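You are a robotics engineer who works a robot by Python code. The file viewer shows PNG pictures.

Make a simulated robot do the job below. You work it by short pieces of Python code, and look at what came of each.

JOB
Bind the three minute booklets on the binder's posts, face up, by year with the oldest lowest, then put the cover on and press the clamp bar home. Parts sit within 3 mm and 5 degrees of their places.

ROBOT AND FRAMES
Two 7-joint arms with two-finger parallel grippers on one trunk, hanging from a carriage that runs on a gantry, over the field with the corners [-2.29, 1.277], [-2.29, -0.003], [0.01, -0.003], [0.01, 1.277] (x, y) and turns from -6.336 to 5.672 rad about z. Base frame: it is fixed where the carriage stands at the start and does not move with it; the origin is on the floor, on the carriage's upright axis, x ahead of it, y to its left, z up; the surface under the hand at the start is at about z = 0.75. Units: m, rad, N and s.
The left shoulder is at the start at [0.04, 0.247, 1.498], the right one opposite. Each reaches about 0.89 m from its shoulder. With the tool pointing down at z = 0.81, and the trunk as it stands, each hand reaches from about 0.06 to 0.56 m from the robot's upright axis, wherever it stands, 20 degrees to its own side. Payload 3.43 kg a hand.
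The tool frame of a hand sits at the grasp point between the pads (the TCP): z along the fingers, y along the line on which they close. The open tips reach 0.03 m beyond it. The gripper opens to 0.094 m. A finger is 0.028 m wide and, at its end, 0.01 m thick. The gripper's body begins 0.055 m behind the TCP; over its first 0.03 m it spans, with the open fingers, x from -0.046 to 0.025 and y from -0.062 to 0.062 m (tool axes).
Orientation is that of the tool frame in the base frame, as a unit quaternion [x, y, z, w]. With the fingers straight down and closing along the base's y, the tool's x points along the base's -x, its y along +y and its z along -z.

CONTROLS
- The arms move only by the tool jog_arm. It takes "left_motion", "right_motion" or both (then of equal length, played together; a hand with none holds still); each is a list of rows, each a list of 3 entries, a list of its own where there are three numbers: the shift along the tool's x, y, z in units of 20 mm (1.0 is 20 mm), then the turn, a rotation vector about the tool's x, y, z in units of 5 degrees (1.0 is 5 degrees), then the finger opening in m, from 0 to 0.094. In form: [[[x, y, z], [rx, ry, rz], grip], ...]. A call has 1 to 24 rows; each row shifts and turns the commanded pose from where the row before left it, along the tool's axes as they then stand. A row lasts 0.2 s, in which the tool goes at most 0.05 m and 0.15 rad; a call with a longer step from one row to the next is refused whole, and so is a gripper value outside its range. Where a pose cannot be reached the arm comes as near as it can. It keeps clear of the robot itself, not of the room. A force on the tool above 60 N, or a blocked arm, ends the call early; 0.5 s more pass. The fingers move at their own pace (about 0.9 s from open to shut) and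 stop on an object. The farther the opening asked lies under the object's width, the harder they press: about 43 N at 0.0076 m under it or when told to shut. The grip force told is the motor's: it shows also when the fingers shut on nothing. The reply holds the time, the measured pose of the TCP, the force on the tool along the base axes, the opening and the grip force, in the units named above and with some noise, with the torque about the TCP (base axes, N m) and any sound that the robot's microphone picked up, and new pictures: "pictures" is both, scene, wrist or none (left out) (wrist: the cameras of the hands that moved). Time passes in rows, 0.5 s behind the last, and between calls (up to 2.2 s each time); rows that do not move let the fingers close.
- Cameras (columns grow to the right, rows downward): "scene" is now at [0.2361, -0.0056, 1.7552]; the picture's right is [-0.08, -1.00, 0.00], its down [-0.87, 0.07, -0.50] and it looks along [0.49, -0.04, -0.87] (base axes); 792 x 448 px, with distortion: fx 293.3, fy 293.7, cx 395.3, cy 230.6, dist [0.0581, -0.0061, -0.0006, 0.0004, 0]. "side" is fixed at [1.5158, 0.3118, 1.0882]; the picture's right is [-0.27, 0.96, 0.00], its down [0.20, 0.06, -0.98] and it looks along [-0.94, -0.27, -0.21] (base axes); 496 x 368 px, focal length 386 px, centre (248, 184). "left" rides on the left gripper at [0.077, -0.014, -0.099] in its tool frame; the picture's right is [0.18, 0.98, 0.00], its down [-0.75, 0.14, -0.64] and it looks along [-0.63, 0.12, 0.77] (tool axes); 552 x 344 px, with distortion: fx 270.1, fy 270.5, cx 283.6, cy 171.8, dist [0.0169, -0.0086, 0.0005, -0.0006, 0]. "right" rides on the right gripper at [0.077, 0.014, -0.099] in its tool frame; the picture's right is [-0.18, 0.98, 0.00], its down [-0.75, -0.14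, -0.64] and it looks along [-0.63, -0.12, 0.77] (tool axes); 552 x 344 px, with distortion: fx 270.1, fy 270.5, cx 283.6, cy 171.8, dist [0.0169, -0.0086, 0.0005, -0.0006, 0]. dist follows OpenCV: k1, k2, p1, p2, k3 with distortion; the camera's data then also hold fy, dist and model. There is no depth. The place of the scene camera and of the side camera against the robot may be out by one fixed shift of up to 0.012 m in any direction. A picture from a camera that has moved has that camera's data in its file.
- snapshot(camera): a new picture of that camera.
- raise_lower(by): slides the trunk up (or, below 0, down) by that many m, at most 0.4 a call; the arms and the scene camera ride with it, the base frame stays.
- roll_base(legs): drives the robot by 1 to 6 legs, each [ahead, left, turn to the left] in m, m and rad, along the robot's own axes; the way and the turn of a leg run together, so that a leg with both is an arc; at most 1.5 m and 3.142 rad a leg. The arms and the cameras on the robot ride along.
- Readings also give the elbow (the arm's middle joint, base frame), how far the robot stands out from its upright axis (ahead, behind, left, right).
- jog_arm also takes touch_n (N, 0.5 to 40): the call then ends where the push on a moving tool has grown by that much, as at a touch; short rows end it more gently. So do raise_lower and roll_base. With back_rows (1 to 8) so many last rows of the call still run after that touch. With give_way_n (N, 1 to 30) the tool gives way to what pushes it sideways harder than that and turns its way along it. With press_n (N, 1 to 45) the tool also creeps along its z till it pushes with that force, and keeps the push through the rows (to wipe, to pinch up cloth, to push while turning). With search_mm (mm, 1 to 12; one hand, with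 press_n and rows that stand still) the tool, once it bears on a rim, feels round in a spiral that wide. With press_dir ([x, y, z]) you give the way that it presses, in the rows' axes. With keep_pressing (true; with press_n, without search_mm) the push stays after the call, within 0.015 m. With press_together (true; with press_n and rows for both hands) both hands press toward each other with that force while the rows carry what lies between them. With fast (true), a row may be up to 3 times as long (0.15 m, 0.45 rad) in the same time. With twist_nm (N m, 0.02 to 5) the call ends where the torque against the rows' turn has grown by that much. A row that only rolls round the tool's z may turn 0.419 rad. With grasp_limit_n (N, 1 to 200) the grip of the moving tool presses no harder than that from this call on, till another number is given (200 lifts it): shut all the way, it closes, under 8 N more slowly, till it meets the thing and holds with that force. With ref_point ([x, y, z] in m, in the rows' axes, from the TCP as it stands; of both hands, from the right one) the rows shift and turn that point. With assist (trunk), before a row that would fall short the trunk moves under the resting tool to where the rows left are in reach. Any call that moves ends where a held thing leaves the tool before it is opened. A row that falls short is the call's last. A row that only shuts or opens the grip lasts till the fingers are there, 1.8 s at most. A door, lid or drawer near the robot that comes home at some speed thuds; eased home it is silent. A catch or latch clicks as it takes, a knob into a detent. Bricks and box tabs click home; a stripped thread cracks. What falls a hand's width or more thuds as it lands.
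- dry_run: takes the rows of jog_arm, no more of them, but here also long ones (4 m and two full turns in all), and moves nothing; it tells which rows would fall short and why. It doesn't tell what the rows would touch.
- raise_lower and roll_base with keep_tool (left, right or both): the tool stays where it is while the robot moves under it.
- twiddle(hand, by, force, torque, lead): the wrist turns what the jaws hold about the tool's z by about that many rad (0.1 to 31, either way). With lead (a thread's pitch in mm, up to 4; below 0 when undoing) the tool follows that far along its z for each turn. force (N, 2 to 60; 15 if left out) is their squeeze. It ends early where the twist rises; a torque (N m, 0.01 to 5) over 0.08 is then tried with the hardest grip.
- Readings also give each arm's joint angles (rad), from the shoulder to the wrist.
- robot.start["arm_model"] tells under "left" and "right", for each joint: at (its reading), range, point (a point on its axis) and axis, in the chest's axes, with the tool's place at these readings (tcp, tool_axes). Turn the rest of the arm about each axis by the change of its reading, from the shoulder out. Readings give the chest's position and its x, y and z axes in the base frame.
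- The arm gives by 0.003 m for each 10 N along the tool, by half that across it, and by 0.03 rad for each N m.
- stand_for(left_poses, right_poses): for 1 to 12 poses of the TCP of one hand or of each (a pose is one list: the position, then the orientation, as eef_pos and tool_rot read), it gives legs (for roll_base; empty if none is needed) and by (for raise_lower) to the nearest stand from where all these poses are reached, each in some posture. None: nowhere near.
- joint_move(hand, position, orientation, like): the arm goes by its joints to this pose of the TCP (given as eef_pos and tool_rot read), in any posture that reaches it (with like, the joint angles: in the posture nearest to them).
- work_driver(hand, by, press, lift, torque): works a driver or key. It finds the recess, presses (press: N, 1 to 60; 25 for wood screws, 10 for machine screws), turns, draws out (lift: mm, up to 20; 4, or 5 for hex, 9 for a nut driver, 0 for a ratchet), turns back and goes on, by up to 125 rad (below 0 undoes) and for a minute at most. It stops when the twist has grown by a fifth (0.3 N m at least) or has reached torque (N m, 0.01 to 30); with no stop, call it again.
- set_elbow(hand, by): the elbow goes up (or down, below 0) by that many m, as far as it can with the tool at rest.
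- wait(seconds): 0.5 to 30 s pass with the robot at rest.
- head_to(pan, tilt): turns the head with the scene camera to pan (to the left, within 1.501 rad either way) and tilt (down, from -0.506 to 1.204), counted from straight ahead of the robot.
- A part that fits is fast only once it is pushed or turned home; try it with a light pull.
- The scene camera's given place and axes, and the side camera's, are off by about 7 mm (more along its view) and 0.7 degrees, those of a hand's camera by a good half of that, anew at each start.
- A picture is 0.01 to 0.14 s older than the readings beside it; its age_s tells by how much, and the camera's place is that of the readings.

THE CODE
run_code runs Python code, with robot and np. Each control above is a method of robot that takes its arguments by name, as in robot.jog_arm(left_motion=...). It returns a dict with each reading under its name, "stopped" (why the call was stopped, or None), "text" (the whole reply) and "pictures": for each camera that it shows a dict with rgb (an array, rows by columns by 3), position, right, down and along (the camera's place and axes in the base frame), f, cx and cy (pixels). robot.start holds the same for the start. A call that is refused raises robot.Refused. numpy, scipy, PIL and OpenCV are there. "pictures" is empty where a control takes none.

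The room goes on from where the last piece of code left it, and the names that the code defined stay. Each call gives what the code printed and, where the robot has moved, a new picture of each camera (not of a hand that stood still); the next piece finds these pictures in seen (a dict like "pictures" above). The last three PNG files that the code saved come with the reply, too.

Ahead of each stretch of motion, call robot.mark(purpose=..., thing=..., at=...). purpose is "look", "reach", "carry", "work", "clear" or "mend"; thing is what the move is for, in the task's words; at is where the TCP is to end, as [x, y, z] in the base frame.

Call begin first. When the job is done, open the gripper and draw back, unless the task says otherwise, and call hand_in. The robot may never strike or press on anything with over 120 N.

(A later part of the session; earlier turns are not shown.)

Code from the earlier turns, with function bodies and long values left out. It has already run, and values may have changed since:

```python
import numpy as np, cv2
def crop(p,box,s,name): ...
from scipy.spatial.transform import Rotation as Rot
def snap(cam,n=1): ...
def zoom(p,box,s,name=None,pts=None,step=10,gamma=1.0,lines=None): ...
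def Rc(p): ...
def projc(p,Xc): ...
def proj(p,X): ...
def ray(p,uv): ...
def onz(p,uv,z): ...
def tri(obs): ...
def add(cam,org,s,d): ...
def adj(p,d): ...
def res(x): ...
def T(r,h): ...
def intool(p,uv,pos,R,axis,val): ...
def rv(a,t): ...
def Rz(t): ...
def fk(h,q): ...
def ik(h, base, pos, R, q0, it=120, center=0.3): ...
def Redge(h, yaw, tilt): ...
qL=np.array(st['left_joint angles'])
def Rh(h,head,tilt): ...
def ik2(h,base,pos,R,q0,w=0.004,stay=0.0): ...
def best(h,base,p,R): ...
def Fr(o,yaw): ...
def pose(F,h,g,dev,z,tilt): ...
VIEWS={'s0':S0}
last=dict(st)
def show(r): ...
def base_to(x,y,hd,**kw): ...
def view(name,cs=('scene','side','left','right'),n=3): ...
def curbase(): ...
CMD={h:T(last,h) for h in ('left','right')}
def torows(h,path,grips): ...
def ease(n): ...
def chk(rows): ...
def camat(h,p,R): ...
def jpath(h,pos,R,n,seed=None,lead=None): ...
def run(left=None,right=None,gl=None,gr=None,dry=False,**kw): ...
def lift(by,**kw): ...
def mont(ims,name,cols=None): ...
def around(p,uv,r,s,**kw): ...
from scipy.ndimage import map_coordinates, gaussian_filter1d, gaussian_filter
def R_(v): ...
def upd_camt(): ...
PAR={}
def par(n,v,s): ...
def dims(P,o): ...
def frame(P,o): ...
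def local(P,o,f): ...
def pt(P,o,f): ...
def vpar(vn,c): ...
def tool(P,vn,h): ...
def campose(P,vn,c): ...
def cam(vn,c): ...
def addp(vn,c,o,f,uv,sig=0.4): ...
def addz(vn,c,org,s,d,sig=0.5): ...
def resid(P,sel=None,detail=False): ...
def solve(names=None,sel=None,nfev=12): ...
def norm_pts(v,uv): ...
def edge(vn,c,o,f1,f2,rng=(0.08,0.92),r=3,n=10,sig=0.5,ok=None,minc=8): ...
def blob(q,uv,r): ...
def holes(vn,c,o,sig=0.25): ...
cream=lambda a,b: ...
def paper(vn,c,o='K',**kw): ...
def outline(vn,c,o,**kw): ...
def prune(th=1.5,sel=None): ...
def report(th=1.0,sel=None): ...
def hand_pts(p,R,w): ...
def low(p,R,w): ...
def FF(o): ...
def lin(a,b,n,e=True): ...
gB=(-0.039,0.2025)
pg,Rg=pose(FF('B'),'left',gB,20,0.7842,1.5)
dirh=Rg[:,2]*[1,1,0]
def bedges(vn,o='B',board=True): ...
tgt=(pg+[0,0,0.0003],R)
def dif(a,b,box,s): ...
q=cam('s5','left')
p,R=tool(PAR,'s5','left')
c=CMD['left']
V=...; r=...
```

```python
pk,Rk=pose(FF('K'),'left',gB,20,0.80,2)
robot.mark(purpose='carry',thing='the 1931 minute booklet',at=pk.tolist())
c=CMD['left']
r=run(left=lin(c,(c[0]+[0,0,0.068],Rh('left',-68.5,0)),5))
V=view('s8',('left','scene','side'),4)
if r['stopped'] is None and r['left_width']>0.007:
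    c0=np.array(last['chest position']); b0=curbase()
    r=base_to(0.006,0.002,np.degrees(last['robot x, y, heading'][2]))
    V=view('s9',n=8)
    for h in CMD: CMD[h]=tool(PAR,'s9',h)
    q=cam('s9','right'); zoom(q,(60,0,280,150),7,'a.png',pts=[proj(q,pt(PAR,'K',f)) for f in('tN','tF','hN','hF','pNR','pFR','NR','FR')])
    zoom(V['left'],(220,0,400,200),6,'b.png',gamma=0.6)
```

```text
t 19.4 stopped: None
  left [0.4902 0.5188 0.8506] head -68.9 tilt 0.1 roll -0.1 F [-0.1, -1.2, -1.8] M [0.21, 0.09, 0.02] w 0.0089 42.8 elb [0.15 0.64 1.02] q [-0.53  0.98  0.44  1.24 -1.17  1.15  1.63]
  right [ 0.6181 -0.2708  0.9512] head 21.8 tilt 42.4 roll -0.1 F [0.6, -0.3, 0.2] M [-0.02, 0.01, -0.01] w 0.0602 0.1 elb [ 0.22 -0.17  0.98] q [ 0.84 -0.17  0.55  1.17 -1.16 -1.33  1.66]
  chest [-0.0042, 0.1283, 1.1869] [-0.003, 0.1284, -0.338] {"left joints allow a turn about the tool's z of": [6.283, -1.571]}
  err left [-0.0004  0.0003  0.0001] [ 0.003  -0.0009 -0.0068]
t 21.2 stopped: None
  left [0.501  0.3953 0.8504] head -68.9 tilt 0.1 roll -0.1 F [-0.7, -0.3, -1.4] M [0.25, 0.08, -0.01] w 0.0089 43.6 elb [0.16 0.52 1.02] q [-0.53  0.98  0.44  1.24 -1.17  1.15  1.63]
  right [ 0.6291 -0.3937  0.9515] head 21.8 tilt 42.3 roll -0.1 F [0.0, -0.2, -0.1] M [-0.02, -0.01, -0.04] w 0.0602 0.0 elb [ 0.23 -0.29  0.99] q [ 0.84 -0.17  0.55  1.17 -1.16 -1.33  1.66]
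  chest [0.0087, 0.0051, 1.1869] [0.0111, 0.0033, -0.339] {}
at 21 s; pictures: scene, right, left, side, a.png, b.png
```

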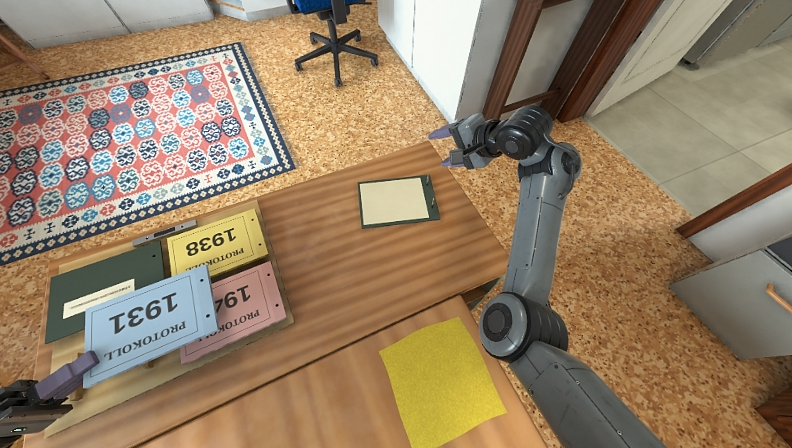

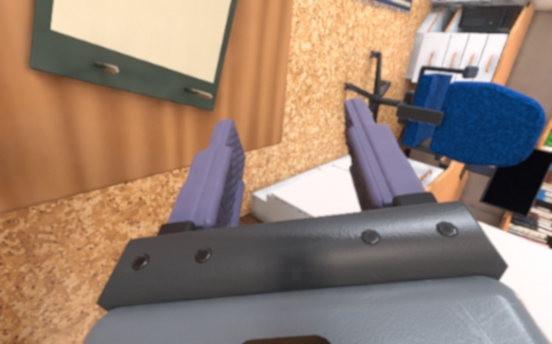

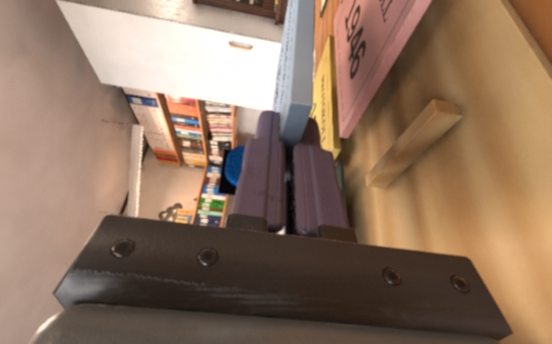

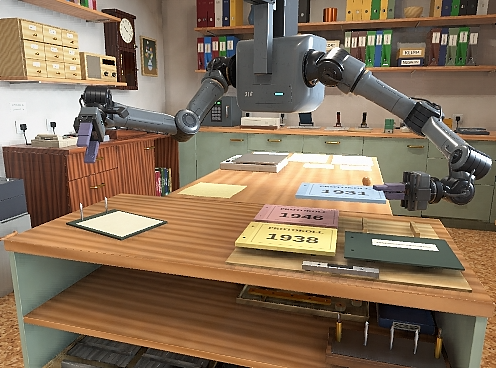

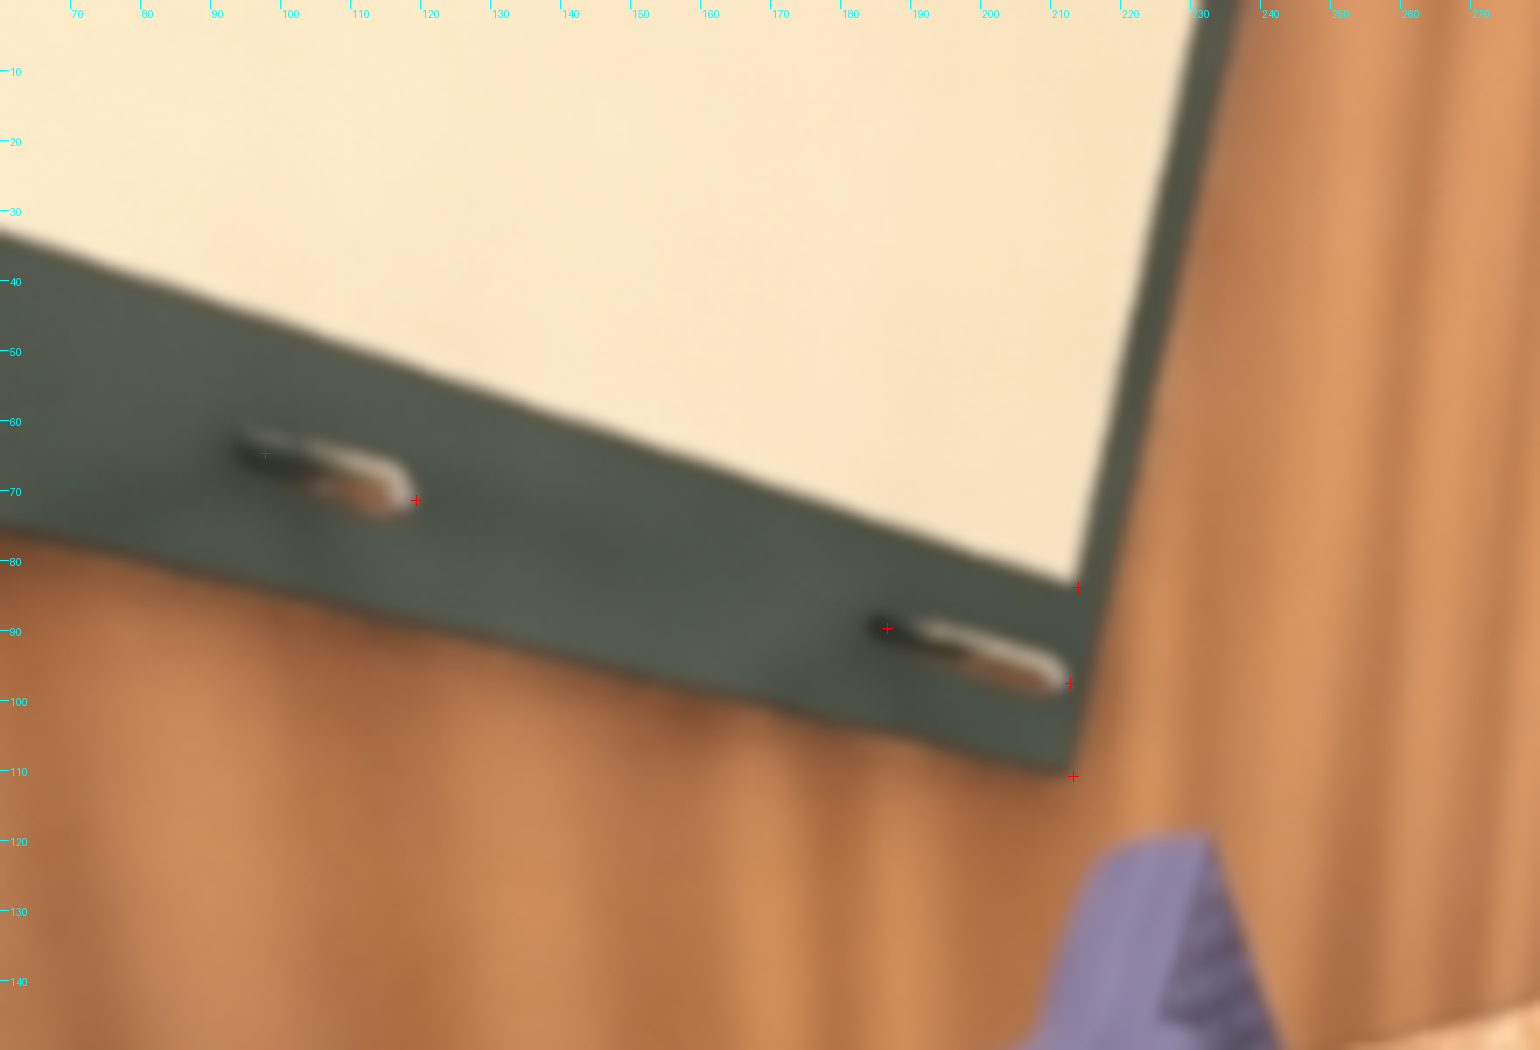

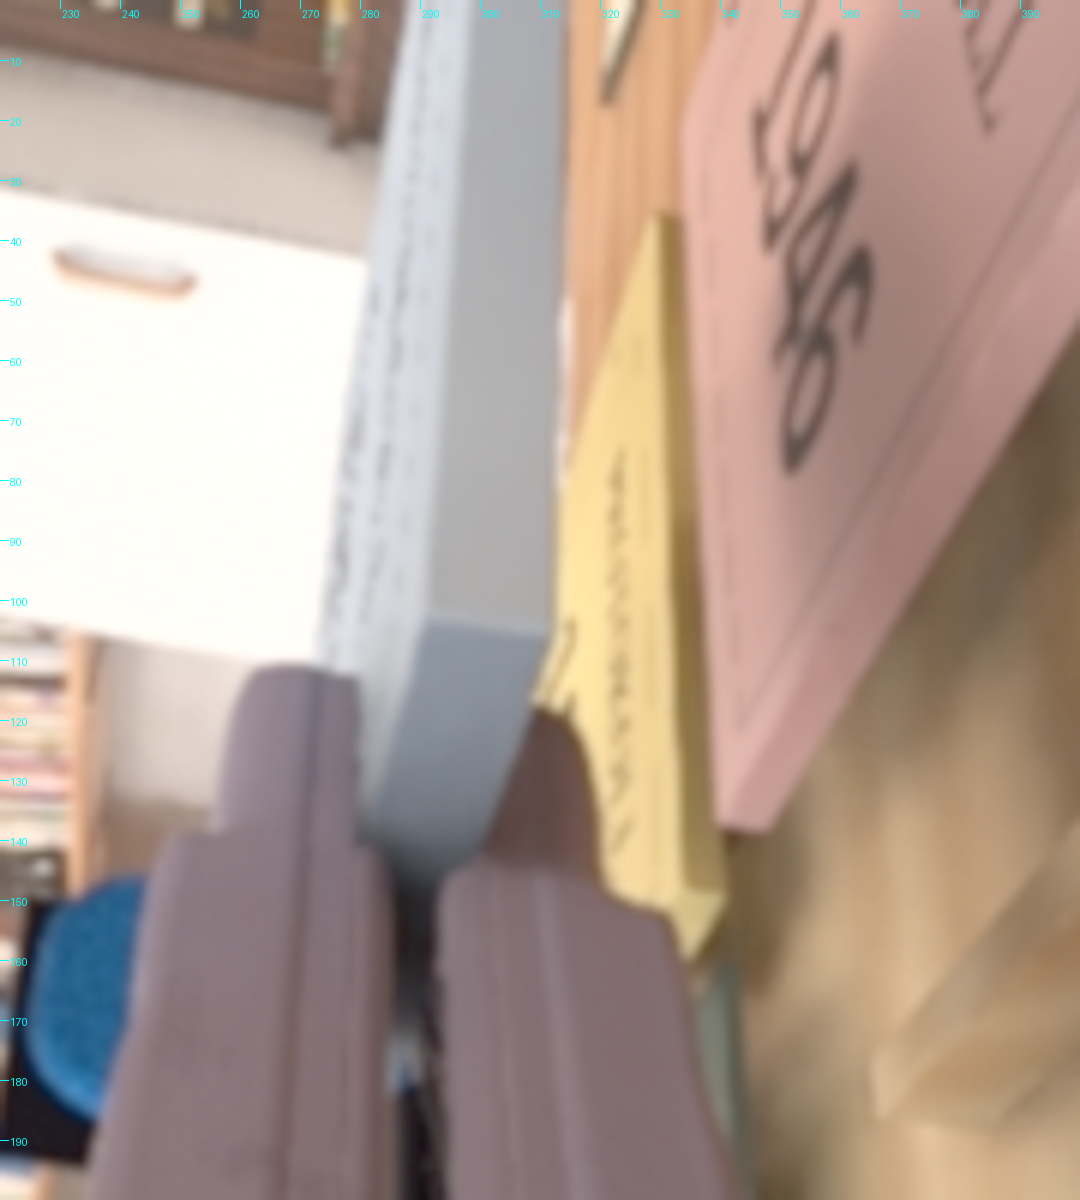

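```python
HELD={}
_frame0=frame
def frame(P,o):
    if '@' in o:
        n_,vn=o.split('@'); h,R0=HELD[n_]; p,R=tool(P,vn,h); v=P[n_+'@']; return p+R@v[:3],R@R0@R_(v[3:])
    return _frame0(P,o)
def hold(n_,h,vn,src):
    p,R=tool(PAR,vn,h); t,Ro=frame(PAR,src); tl=R.T@(t-p); Rl=R.T@Ro; s=-1 if h=='left' else 1
    tl[1]=s*dims(PAR,n_)[3]/2; z=np.array([0,s,0.]); x=Rl[:,0]*[1,0,1]; x/=np.linalg.norm(x)
    HELD[n_]=(h,np.array([x,np.cross(z,x),z]).T); par(n_+'@',np.r_[tl,0,0,0],[0.004]*3+[0.02]*3)
hold('B','left','s6','B')
addz('s9','left',(220,0),6,{'B@s9.NL':(425,615),'B@s9.NLb':(554,638)},0.4)
for vn in('s8','s9'): holes(vn,'scene','B@'+vn)
paper('s9','right'); paper('s9','scene',r=2); paper('s8','scene',r=2)
addz('s9','right',(60,0),7,{'K.tN':(412,497),'K.tF':(1066,680),'K.hN':(255,449),'K.hF':(884,626)},0.5)
solve(['B@','v:s9:left','v:s9:scene','v:s9:right','v:s8:scene','v:s8:left'],['s8','s9'])
for vn in('s8','s9'):
    outline(vn,'scene','B@'+vn,r=2,n=8)
    for a,b,rg in(('NL','NR',(0.02,0.25)),('NLb','NRb',(0.02,0.25)),('FL','FR',(0.5,0.95))): edge(vn,'left','B@'+vn,a,b,rng=rg,n=6,minc=2.5,r=2)
for vn in ('s0','s1','s2','s3','s9'): outline(vn,'right','K',r=3,n=8)
SD=solve(nfev=25); report(1.0,['s8','s9'])
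for n_ in ('B@','bk','zb','zk','kb','hp','mleft','mright','K','pp'): print(n_,PAR[n_],SD[n_])
print(frame(PAR,'B@s9'))
```

```text
rms 0.3207670972696277 143
rms 0.5066790494844011 1177
('s8', 'left') 3 {('B@s8', 'NLb', 'NRb'): [0.5, 1.3, 0.2, -0.2, -0.1, -0.3], ('B@s8', 'FL', 'FR'): [0.2, -0.1, -1.2, 0.1, 0.4]}
('s8', 'scene') 8 {('B@s8', 'FL', 'FR'): [0.3, 0.3, 0.3, -1.1, -1.1, -1.1, -1.1, 0.2]}
('s9', 'left') 5 {}
('s9', 'right') 8 {('K', 'FR', 'NR'): [-0.5, 0.1, -0.5, -0.6, -0.5, -0.6, -0.5, 1.2]}
('s9', 'scene') 8 {}
B@ [ 0.0317 -0.0028  0.2074  0.0043  0.0019  0.0093] [0.0008 0.0004 0.0009 0.0022 0.0023 0.0028]
bk [0.0741 0.0123 0.1978 0.0086] [0.0002 0.0002 0.0002 0.0001]
zb [0.7717] [0.0004]
zk [0.7556] [0.0006]
kb [0.078  0.0159 0.2    0.005 ] [0.0004 0.0002 0.003  0.003 ]
hp [0.0481] [0.0005]
mleft [ 0.0003 -0.002   0.0003  0.0056 -0.0071  0.0003] [0.0003 0.0006 0.0007 0.0015 0.001  0.0008]
mright [-0.0047  0.0003 -0.006  -0.0037  0.0034 -0.006 ] [0.0002 0.0006 0.0008 0.0016 0.0012 0.0009]
K [ 0.643  -0.3782 -0.2852] [0.0007 0.0006 0.0014]
pp [0.0706 0.0145 0.1955] [0.0001 0.0002 0.0003]
(array([0.5455, 0.191 , 0.8532]), array([[ 0.9996, -0.029 ,  0.0004],
       [ 0.029 ,  0.9996, -0.0077],
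       [-0.0002,  0.0077,  1.    ]]))
at 21 s; pictures: none, as the robot has not moved
```

```python
def toolfor(n_,t,Ro):
    h,R0=HELD[n_]; v=PAR[n_+'@']; R=Ro@(R0@R_(v[3:])).T; return t-R@v[:3],R
def over(K,ztop,tilt,dx=0,dy=0):
    t,R=frame(PAR,K); t=t+R@[dx,dy,0]; return np.array([t[0],t[1],ztop]),R@rv([1,0,0],np.radians(tilt))
def sim(h,path,k=0.0,qh=None):
    b=curbase();B=Rz(b[3]); q=np.array(last[h+'_joint angles']); out=[]
    for pos,R in path:
        for it in range(4):
            t,Rq,pts,ax=fk(h,q); e=np.r_[B.T@(pos-b[:3])-t,Rot.from_matrix(B.T@R@Rq.T).as_rotvec()]
            J=np.vstack([np.cross(ax,t-pts).T,ax.T]); Ji=np.linalg.pinv(J); q=q+Ji@e
            if k and it==0: q=q+(np.eye(7)-Ji@J)@(k*(qh-q))
        out.append(np.r_[B@pts[3]+b[:3],B@pts[4]+b[:3],q])
    return np.array(out)
def bez(a,b,ctrl,n):
    d=Rot.from_matrix(b[1]@a[1].T).as_rotvec(); out=[]
    for s in ease(n):
        P_=[a[0]]+[np.array(c,float) for c in ctrl]+[b[0]]
        while len(P_)>1: P_=[(1-s)*x+s*y for x,y in zip(P_,P_[1:])]
        out.append((P_[0],R_(s*d)@a[1]))
    return out
ZT=PAR['zk'][0]+PAR['hp'][0]; TB=0.0087
hov=toolfor('B',*over('K',ZT+0.007+TB,2)); print(hov[0])
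path=bez(CMD['left'],hov,[(0.64,0.25,0.89)],18)
print(sim('left',path)[::2].round(2)); print(sim('left',path,0.1,qL)[::2].round(2))
run(left=path,dry=True)
```

```text
[ 0.6631 -0.1694  0.8228]
[[ 0.17  0.52  1.02  0.43  0.59  0.92 -0.5   0.98  0.43  1.25 -1.17  1.13  1.65]
 [ 0.18  0.51  1.01  0.45  0.57  0.93 -0.39  0.97  0.37  1.28 -1.15  1.06  1.71]
 [ 0.2   0.49  0.99  0.48  0.53  0.93 -0.25  0.94  0.28  1.3  -1.12  0.97  1.77]
 [ 0.23  0.47  0.98  0.51  0.48  0.93 -0.08  0.89  0.15  1.32 -1.09  0.87  1.83]
 [ 0.26  0.44  0.96  0.54  0.42  0.92  0.11  0.82 -0.    1.32 -1.06  0.76  1.86]
 [ 0.3   0.39  0.95  0.57  0.34  0.91  0.29  0.71 -0.16  1.26 -1.03  0.65  1.86]
 [ 0.33  0.34  0.94  0.6   0.26  0.9   0.45  0.58 -0.31  1.14 -0.99  0.58  1.83]
 [ 0.36  0.28  0.95  0.62  0.18  0.88  0.61  0.43 -0.46  0.95 -0.95  0.56  1.78]
 [ 0.39  0.22  0.97  0.64  0.11  0.88  0.78  0.29 -0.61  0.69 -0.9   0.61  1.73]]
[[ 0.17  0.51  1.01  0.43  0.59  0.92 -0.48  0.97  0.43  1.24 -1.21  1.11  1.62]
 [ 0.19  0.5   1.    0.45  0.57  0.93 -0.33  0.94  0.4   1.24 -1.28  1.01  1.62]
 [ 0.21  0.48  0.98  0.48  0.54  0.93 -0.16  0.87  0.35  1.24 -1.33  0.87  1.64]
 [ 0.24  0.44  0.95  0.52  0.49  0.92  0.01  0.78  0.29  1.24 -1.36  0.72  1.67]
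 [ 0.27  0.4   0.93  0.55  0.43  0.91  0.17  0.66  0.22  1.21 -1.38  0.56  1.68]
 [ 0.3   0.35  0.92  0.58  0.36  0.89  0.33  0.52  0.14  1.14 -1.37  0.41  1.65]
 [ 0.33  0.29  0.92  0.61  0.27  0.88  0.47  0.38  0.07  1.   -1.35  0.29  1.57]
 [ 0.36  0.23  0.94  0.63  0.19  0.86  0.63  0.24 -0.    0.75 -1.31  0.21  1.44]
 [ 0.41  0.17  1.    0.65  0.12  0.87  0.91  0.15 -0.29  0.26 -1.23  0.43  1.29]]
max step 0.044589766777465956 0.02184236560095955
every row is in reach
at 21 s; pictures: scene, side
```

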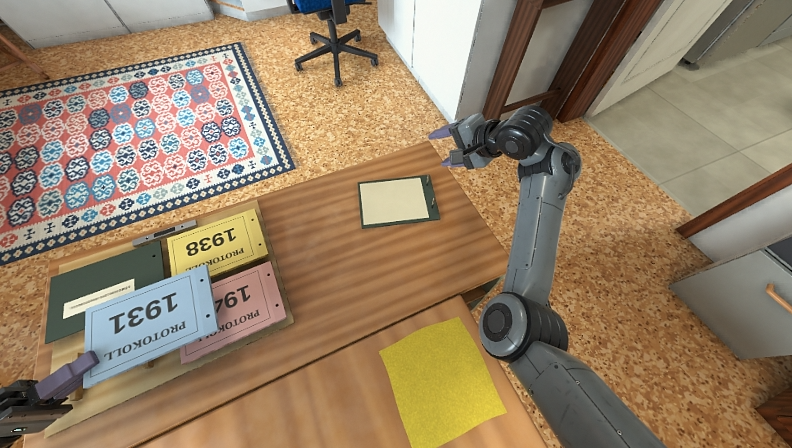

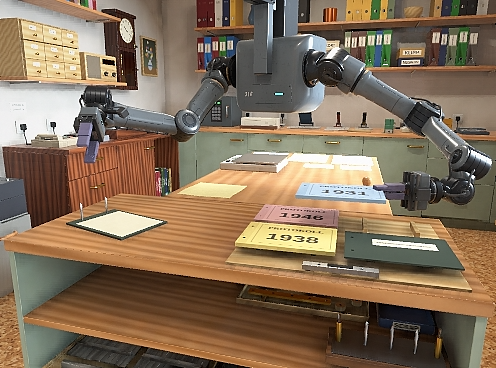

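```python
path=bez(CMD['left'],hov,[(0.64,0.25,0.89)],20)
robot.mark(purpose='carry',thing='the 1931 minute booklet',at=(hov[0]-[0,0,0.028]).tolist())
r=run(left=path)
V=view('h1',n=6)
def meas(vn,n_,obs,K='K',free=True,pap=True):
    o=n_+'@'+vn; h=HELD[n_][0]
    q=cam(vn,obs)
    for f in('hN','hF'):
        X=pt(PAR,o,f); u0=proj(q,X); dd=(X-q['position'])@q['along']; g=gaussian_filter(q['rgbf'].mean(2),1.5); rr=int(0.007*q['f']/dd)
        x0,y0=max(0,int(u0[0])-rr),max(0,int(u0[1])-rr); w=g[y0:y0+2*rr+1,x0:x0+2*rr+1]; j,i=np.unravel_index(w.argmin(),w.shape)
        u=blob(q,(x0+i+.5,y0+j+.5),0.005*q['f']/dd); print(f,u0,u)
        if u is not None: addp(vn,obs,o,f,u,0.25)
    holes(vn,'scene',o)
    names=[vpar(vn,c) for c in('left','right','scene')]
    solve(names,[vn])
    return q
q=meas('h1','B','right'); q=cam('h1','right')
zoom(q,(20,0,280,150),6,'a.png',pts=[proj(q,pt(PAR,'K',f)) for f in('tN','tF','NR','FR')]+[proj(q,pt(PAR,'B@h1',f)) for f in('NR','FR','NRb')])
q=cam('h1','side'); zoom(q,(50,170,190,250),10,'b.png',pts=[proj(q,pt(PAR,'K',f)) for f in('tN','tF')]+[proj(q,pt(PAR,'B@h1',f)) for f in('NR','FR','FRb','FL','FLb')])
def rel(o,K='K'):
    t,R=frame(PAR,K); out=[R.T@(pt(PAR,o,'h'+s)-pt(PAR,K,'t'+s))*1000 for s in 'NF']; print('hole top - tip (mm)',out,Rot.from_matrix(R.T@frame(PAR,o)[1]).as_rotvec(degrees=True)); return out
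rel('B@h1')
```

```text
t 25.9 stopped: None
  left [ 0.6673 -0.1702  0.8242] head -86.7 tilt 1.8 roll -0.8 F [-0.7, -0.9, -1.5] M [0.26, 0.04, -0.03] w 0.0089 42.5 elb [0.4  0.18 0.99] q [ 0.89  0.2  -0.72  0.48 -0.88  0.71  1.7 ]
  right [ 0.6293 -0.3942  0.9517] head 21.8 tilt 42.3 roll -0.2 F [-0.1, -0.7, -0.4] M [0.04, 0.02, -0.06] w 0.0602 0.1 elb [ 0.23 -0.29  0.99] q [ 0.84 -0.17  0.55  1.17 -1.16 -1.33  1.66]
  chest [0.0088, 0.0046, 1.1869] [0.0111, 0.0031, -0.339] {"left joints allow a turn about the tool's z of": [6.283, -1.396]}
  err left [ 0.0042 -0.0008  0.0014] [ 0.0026 -0.0015  0.0025]
hN [133.8736  74.4052] [132.9743  74.325 ]
hF [226.3479 100.4974] [226.0348 100.4872]
rms 0.19772905367887514 26
hole top - tip (mm) [array([ 3.8869,  0.12  , 16.0062]), array([ 3.8867,  0.2796, 16.1054])] [ 2.137  -0.0689  0.1157]
at 26 s; pictures: scene, left, side, a.png, b.png
```

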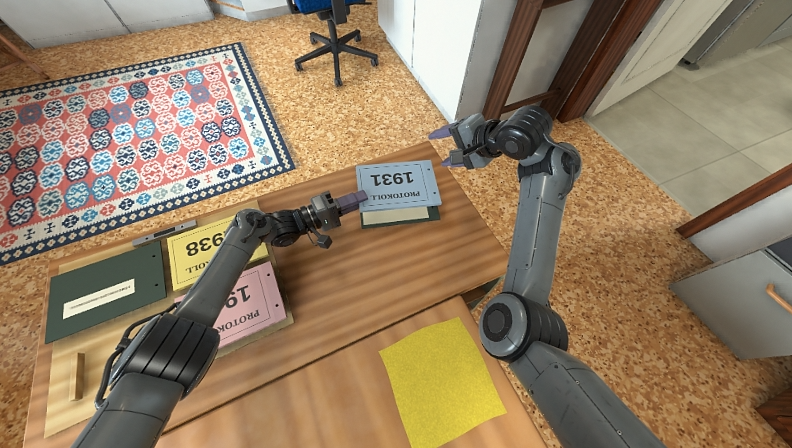

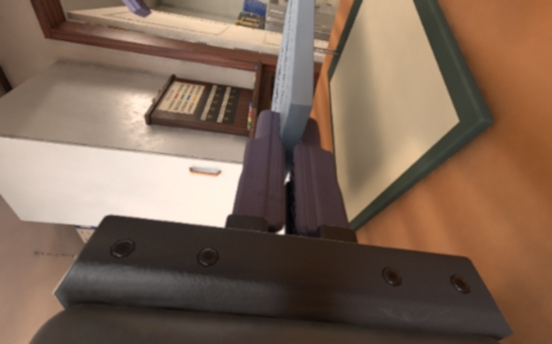

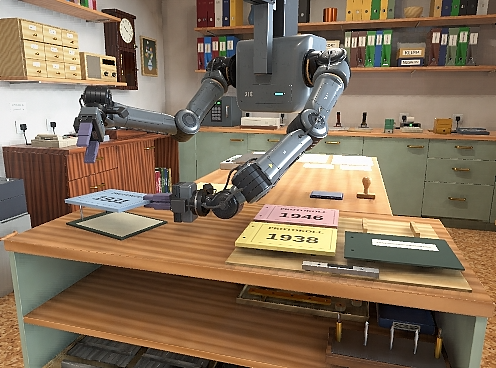

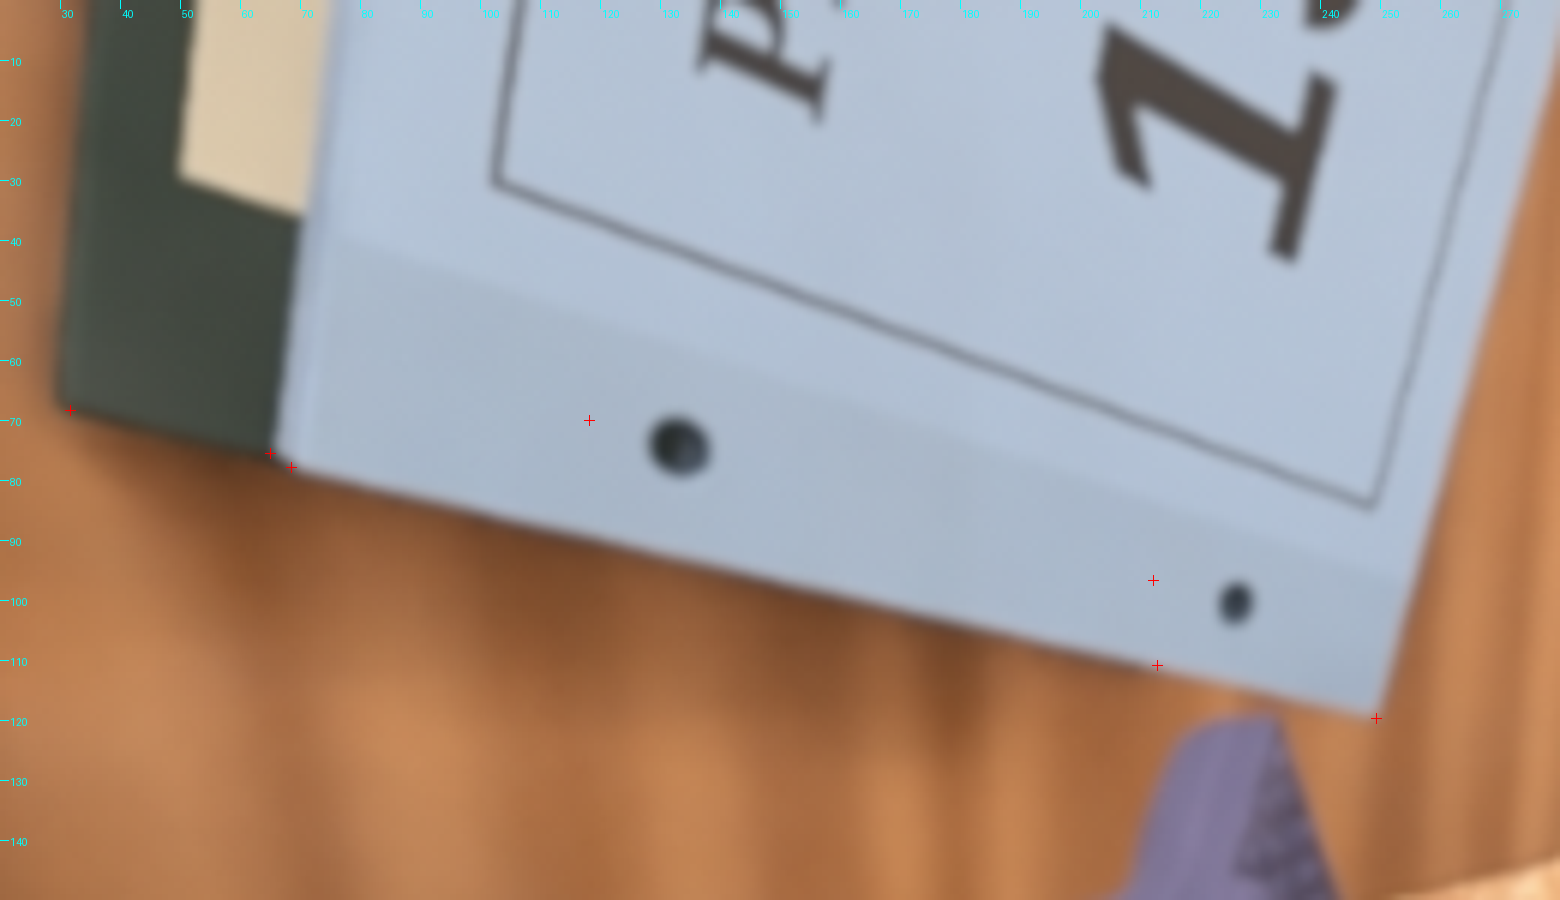

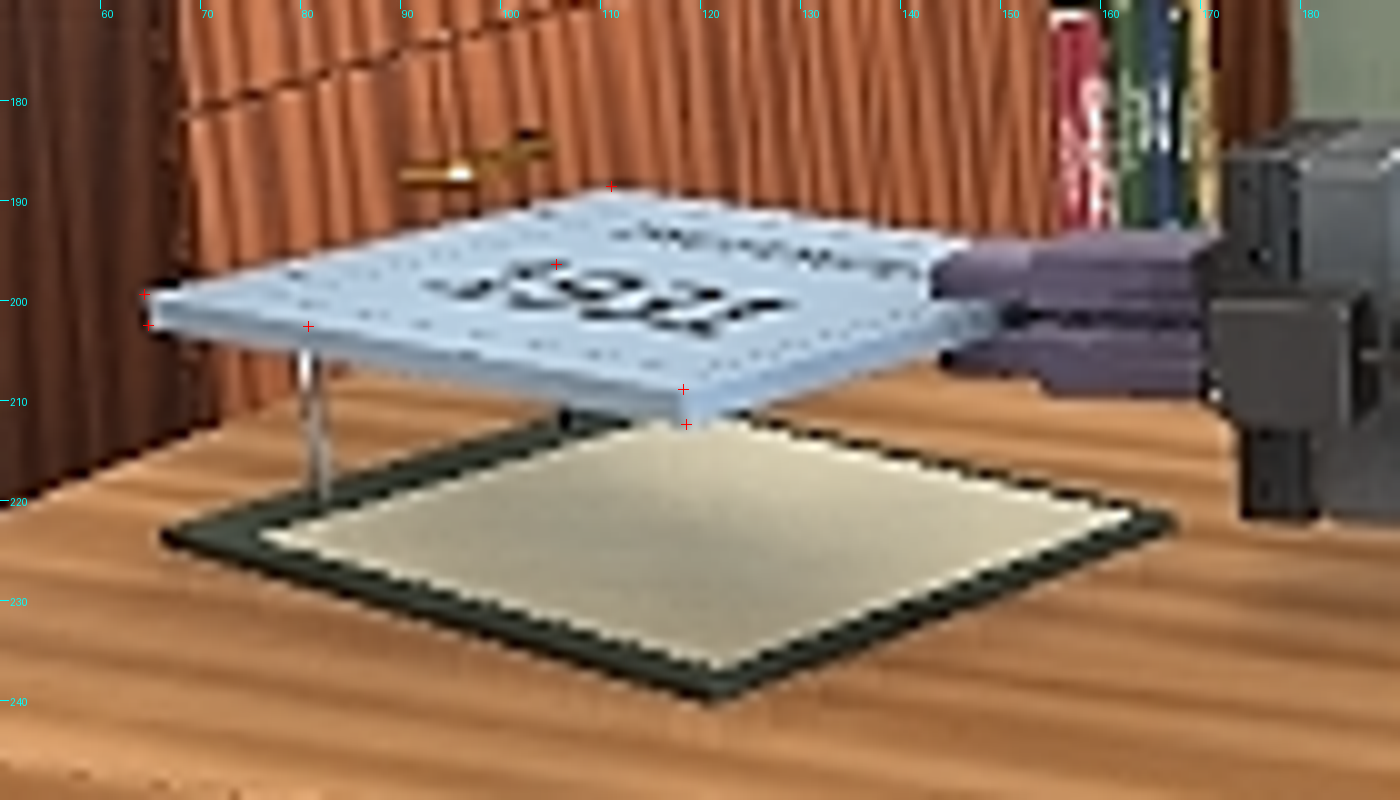

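```python
ALIAS={}
_tool0=tool
def tool(P,vn,h): return _tool0(P,ALIAS.get((vn,h),vn),h)
ALIAS['h1','right']='s9'
outline('h1','right','B@h1',r=3,n=30); paper('h1','left',r=4,n=10)
solve(['B@','v:h1:left','v:h1:scene','v:s9:left','v:s8:left','v:s9:right','v:s9:scene','v:s8:scene'],['h1','s8','s9']); report(1,['h1']); rel('B@h1'); print(PAR['B@'])
CMD['left']=tool(PAR,'h1','left')
r=run(left=lin(CMD['left'],toolfor('B',*over('K',ZT+0.0025+TB,2)),2))
V=view('h2',n=4); ALIAS['h2','right']='s9'
meas('h2','B','right'); paper('h2','left',r=4,n=10); solve(['v:h2:left'],['h2']); rel('B@h2')
q=cam('h2','left'); zoom(q,(270,0,390,110),10,'a.png',pts=[proj(q,pt(PAR,'K',f)) for f in('tN','tF','hF')])
```

```text
rms 0.526562721626383 293
('h1', 'left') 3 {}
('h1', 'right') 4 {}
('h1', 'scene') 2 {}
hole top - tip (mm) [array([ 4.0366,  0.6131, 15.2383]), array([ 4.0363,  0.7158, 15.4325])] [ 2.077  -0.1378  0.076 ]
[ 0.0317 -0.0029  0.208   0.0036  0.0016  0.0082]
t 26.9 stopped: None
  left [ 0.6618 -0.1701  0.8185] head -86.7 tilt 1.8 roll -0.8 F [0.3, -0.1, -2.1] M [0.24, -0.01, -0.01] w 0.0089 43.5 elb [0.4  0.18 0.99] q [ 0.86  0.2  -0.69  0.5  -0.89  0.69  1.69]
  right [ 0.6301 -0.3953  0.952 ] head 21.8 tilt 42.3 roll -0.2 F [-1.0, -0.1, -0.3] M [-0.03, 0.01, 0.02] w 0.0602 0.0 elb [ 0.23 -0.29  0.99] q [ 0.84 -0.17  0.55  1.17 -1.16 -1.33  1.66]
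  chest [0.0078, 0.0033, 1.1869] [0.0111, 0.0031, -0.339] {"left joints allow a turn about the tool's z of": [6.283, -1.396]}
  err left [-0.0011 -0.0013  0.0001] [ 0.0018 -0.0015  0.0013]
hN [121.9148  74.4822] [120.9144  72.464 ]
hF [217.8588 100.6847] [217.3472  99.0124]
rms 0.5644440013284366 26
rms 0.6081151269134593 25
hole top - tip (mm) [array([-1.8461, -0.3073, 10.6186]), array([-1.8462, -0.2254, 10.7657])] [ 2.1085 -0.1042  0.0606]
at 27 s; pictures: scene, left, side, a.png
```

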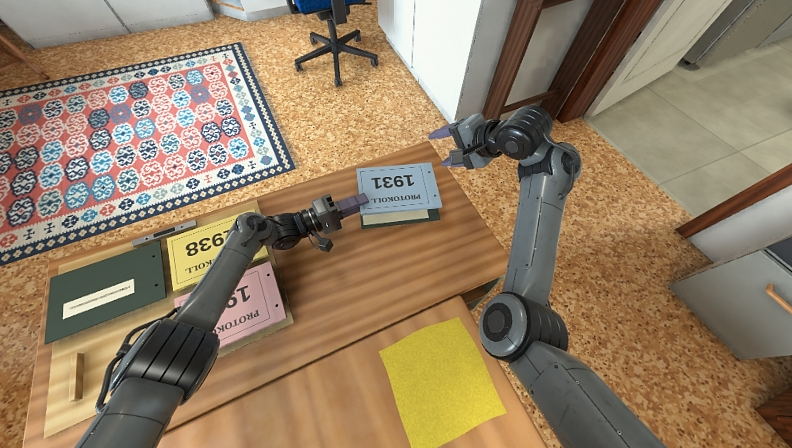

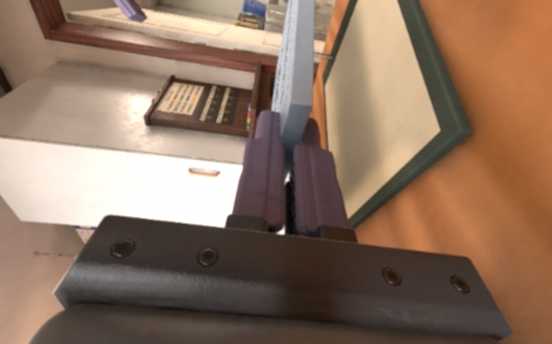

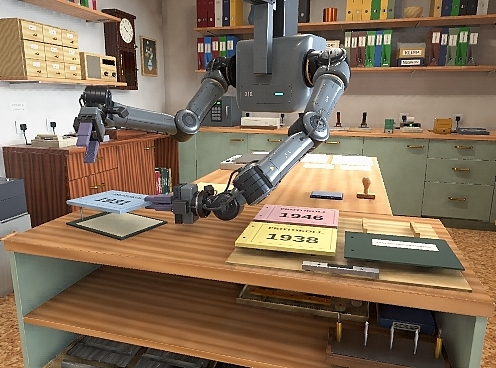

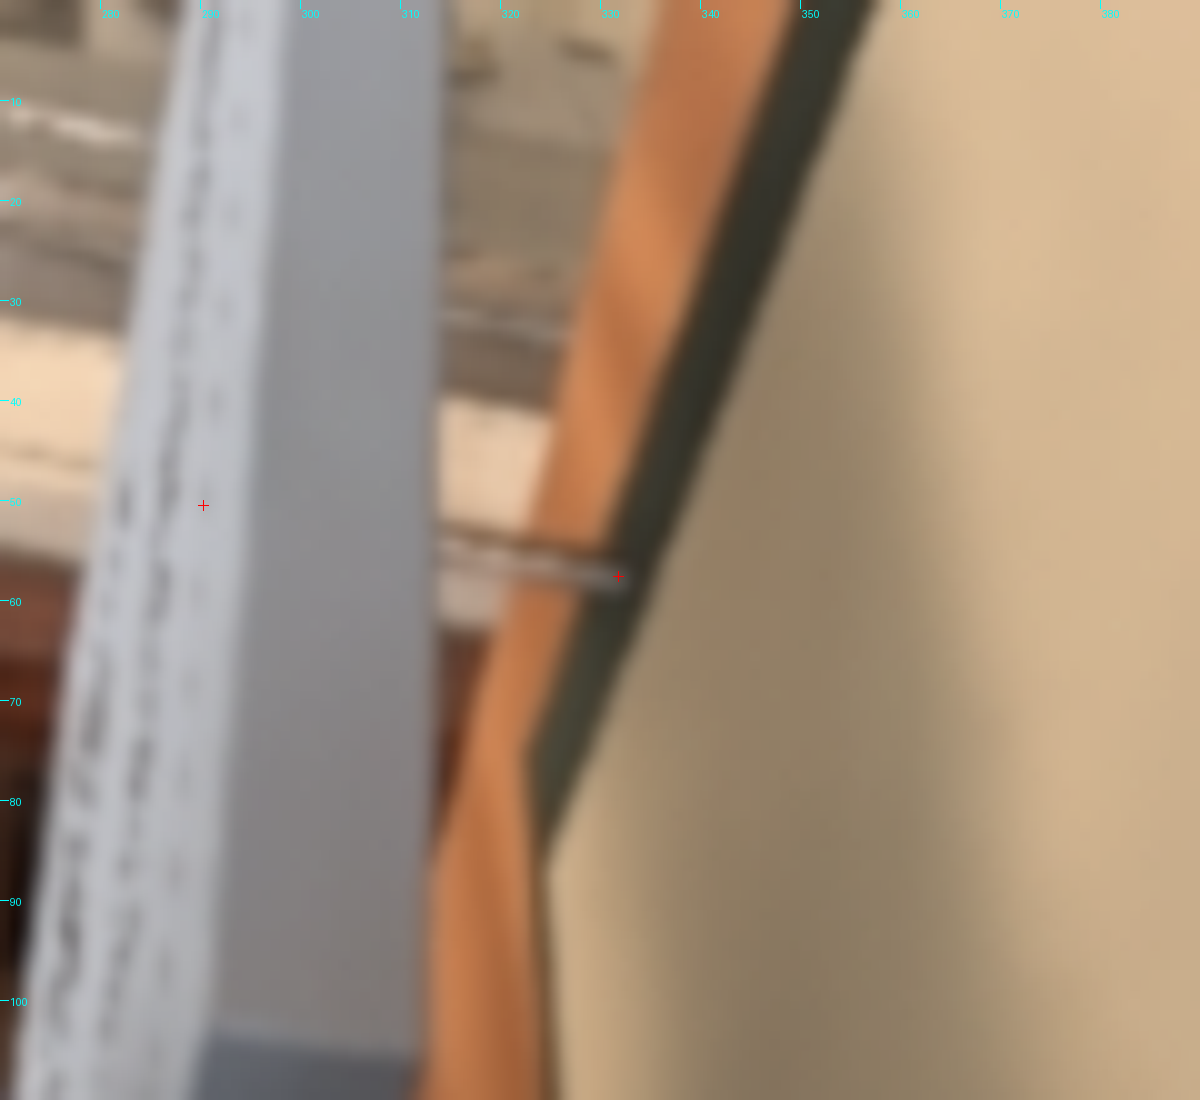

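```python
def shift(a,b,box):
    A=a['rgbf'][box[1]:box[3],box[0]:box[2]].mean(2).astype(np.float32);B=b['rgbf'][box[1]:box[3],box[0]:box[2]].mean(2).astype(np.float32)
    try: return cv2.findTransformECC(A,B,np.eye(2,3,dtype=np.float32),cv2.MOTION_TRANSLATION,(3,100,1e-6),None,3)[1][:,2]
    except Exception as e: return None
for a,b in(('s9','h1'),('s9','h2')): print(shift(VIEWS[a]['right'],VIEWS[b]['right'],(400,40,550,190)),shift(VIEWS[a]['right'],VIEWS[b]['right'],(0,220,90,330)))
print(resid(PAR,['h2'],True)); print(PAR['v:h2:left'])
q=cam('h2','right')
zoom(q,(20,0,280,150),6,'a.png',pts=[proj(q,pt(PAR,'K',f)+[0,0,dz]) for f in('tN','tF') for dz in(0,0.0107)])
```

```text
[-0.1031  0.0179] [-0.2248 -0.0019]
[-0.1706 -0.1034] [-0.3668 -0.1882]
{('h2', 'left'): {('K', 'pNR', 'pNL'): [-0.1, -0.1, 0.1, -0.0, 0.1], ('K', 'pNL', 'pFL'): [0.1, 0.1, 0.1], ('K', 'pFL', 'pFR'): [0.1, 0.2, 0.3]}, ('h2', 'right'): {('B@h2', 'hN'): [0.1, -0.1], ('B@h2', 'hF'): [0.1, 0.2]}, ('h2', 'scene'): {('B@h2', 'hN'): [-0.0, -0.1], ('B@h2', 'hF'): [0.0, 0.1]}}
[-0.0002  0.0013 -0.0002  0.0001 -0.0005 -0.0004]
at 27 s; pictures: a.png
```

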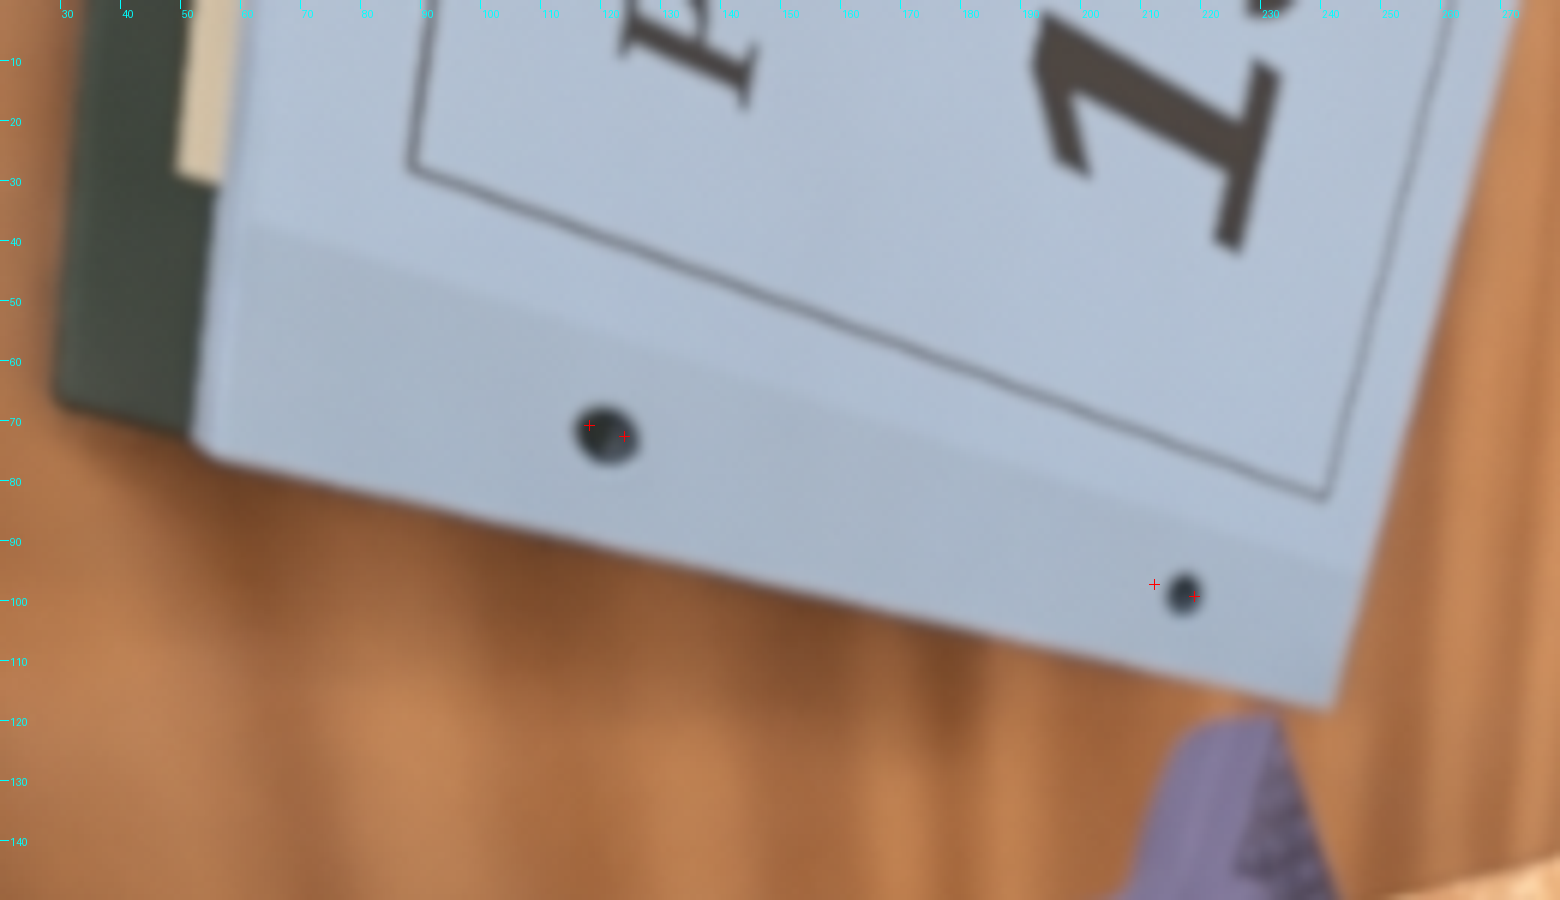

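```python
CMD['left']=tool(PAR,'h2','left')
a=toolfor('B',*over('K',ZT+0.001+TB,2,-0.0003)); b=toolfor('B',*over('K',ZT-0.004,3,-0.0003)); print(low(*b,0.009))
r=run(left=[a]+lin(a,b,5,False),touch_n=2.5)
V=view('h3',n=4); ALIAS['h3','right']='s9'
paper('h3','left',r=4,n=10); outline('h3','right','B@h3',r=4,n=30); solve(['v:h3:left'],['h3']); rel('B@h3'); report(0.8,['h3'])
q=cam('h3','right')
zoom(q,(10,0,270,150),6,'a.png',pts=[proj(q,pt(PAR,'K',f)) for f in('tN','tF','NR')])
q=cam('h3','side'); zoom(q,(50,170,220,250),9,'b.png')
```

```text
{'body': [0.6352, -0.1132, 0.7619], 'thick': [0.6469, -0.1688, 0.787], 'tip': [0.6505, -0.1989, 0.7907]}
t 28.5 stopped: None
  left [ 0.6619 -0.1696  0.806 ] head -87.0 tilt 2.5 roll -0.5 F [0.0, -0.2, -1.5] M [0.24, 0.02, 0.04] w 0.0089 43.0 elb [0.4  0.17 1.  ] q [ 0.91  0.18 -0.79  0.42 -0.85  0.77  1.71]
  right [ 0.63   -0.3953  0.9519] head 21.8 tilt 42.3 roll -0.2 F [0.8, -0.6, 0.4] M [-0.01, -0.02, 0.03] w 0.0602 0.1 elb [ 0.23 -0.29  0.99] q [ 0.84 -0.17  0.55  1.17 -1.16 -1.33  1.66]
  chest [0.0078, 0.0033, 1.1869] [0.0111, 0.0031, -0.339] {"left joints allow a turn about the tool's z of": [6.283, -1.396]}
  err left [-0.0007 -0.0008 -0.0008] [-0.0023  0.0095 -0.0041]
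rms 0.5936722368260766 54
hole top - tip (mm) [array([-2.4693, -0.1952, -2.897 ]), array([-2.4734, -0.6465, -3.5674])] [ 2.7611  0.4725 -0.3349]
('h3', 'left') 1 {('K', 'pNR', 'pNL'): [-1.3, -1.2]}
('h3', 'right') 2 {}
at 29 s; pictures: scene, left, side, a.png, b.png
```

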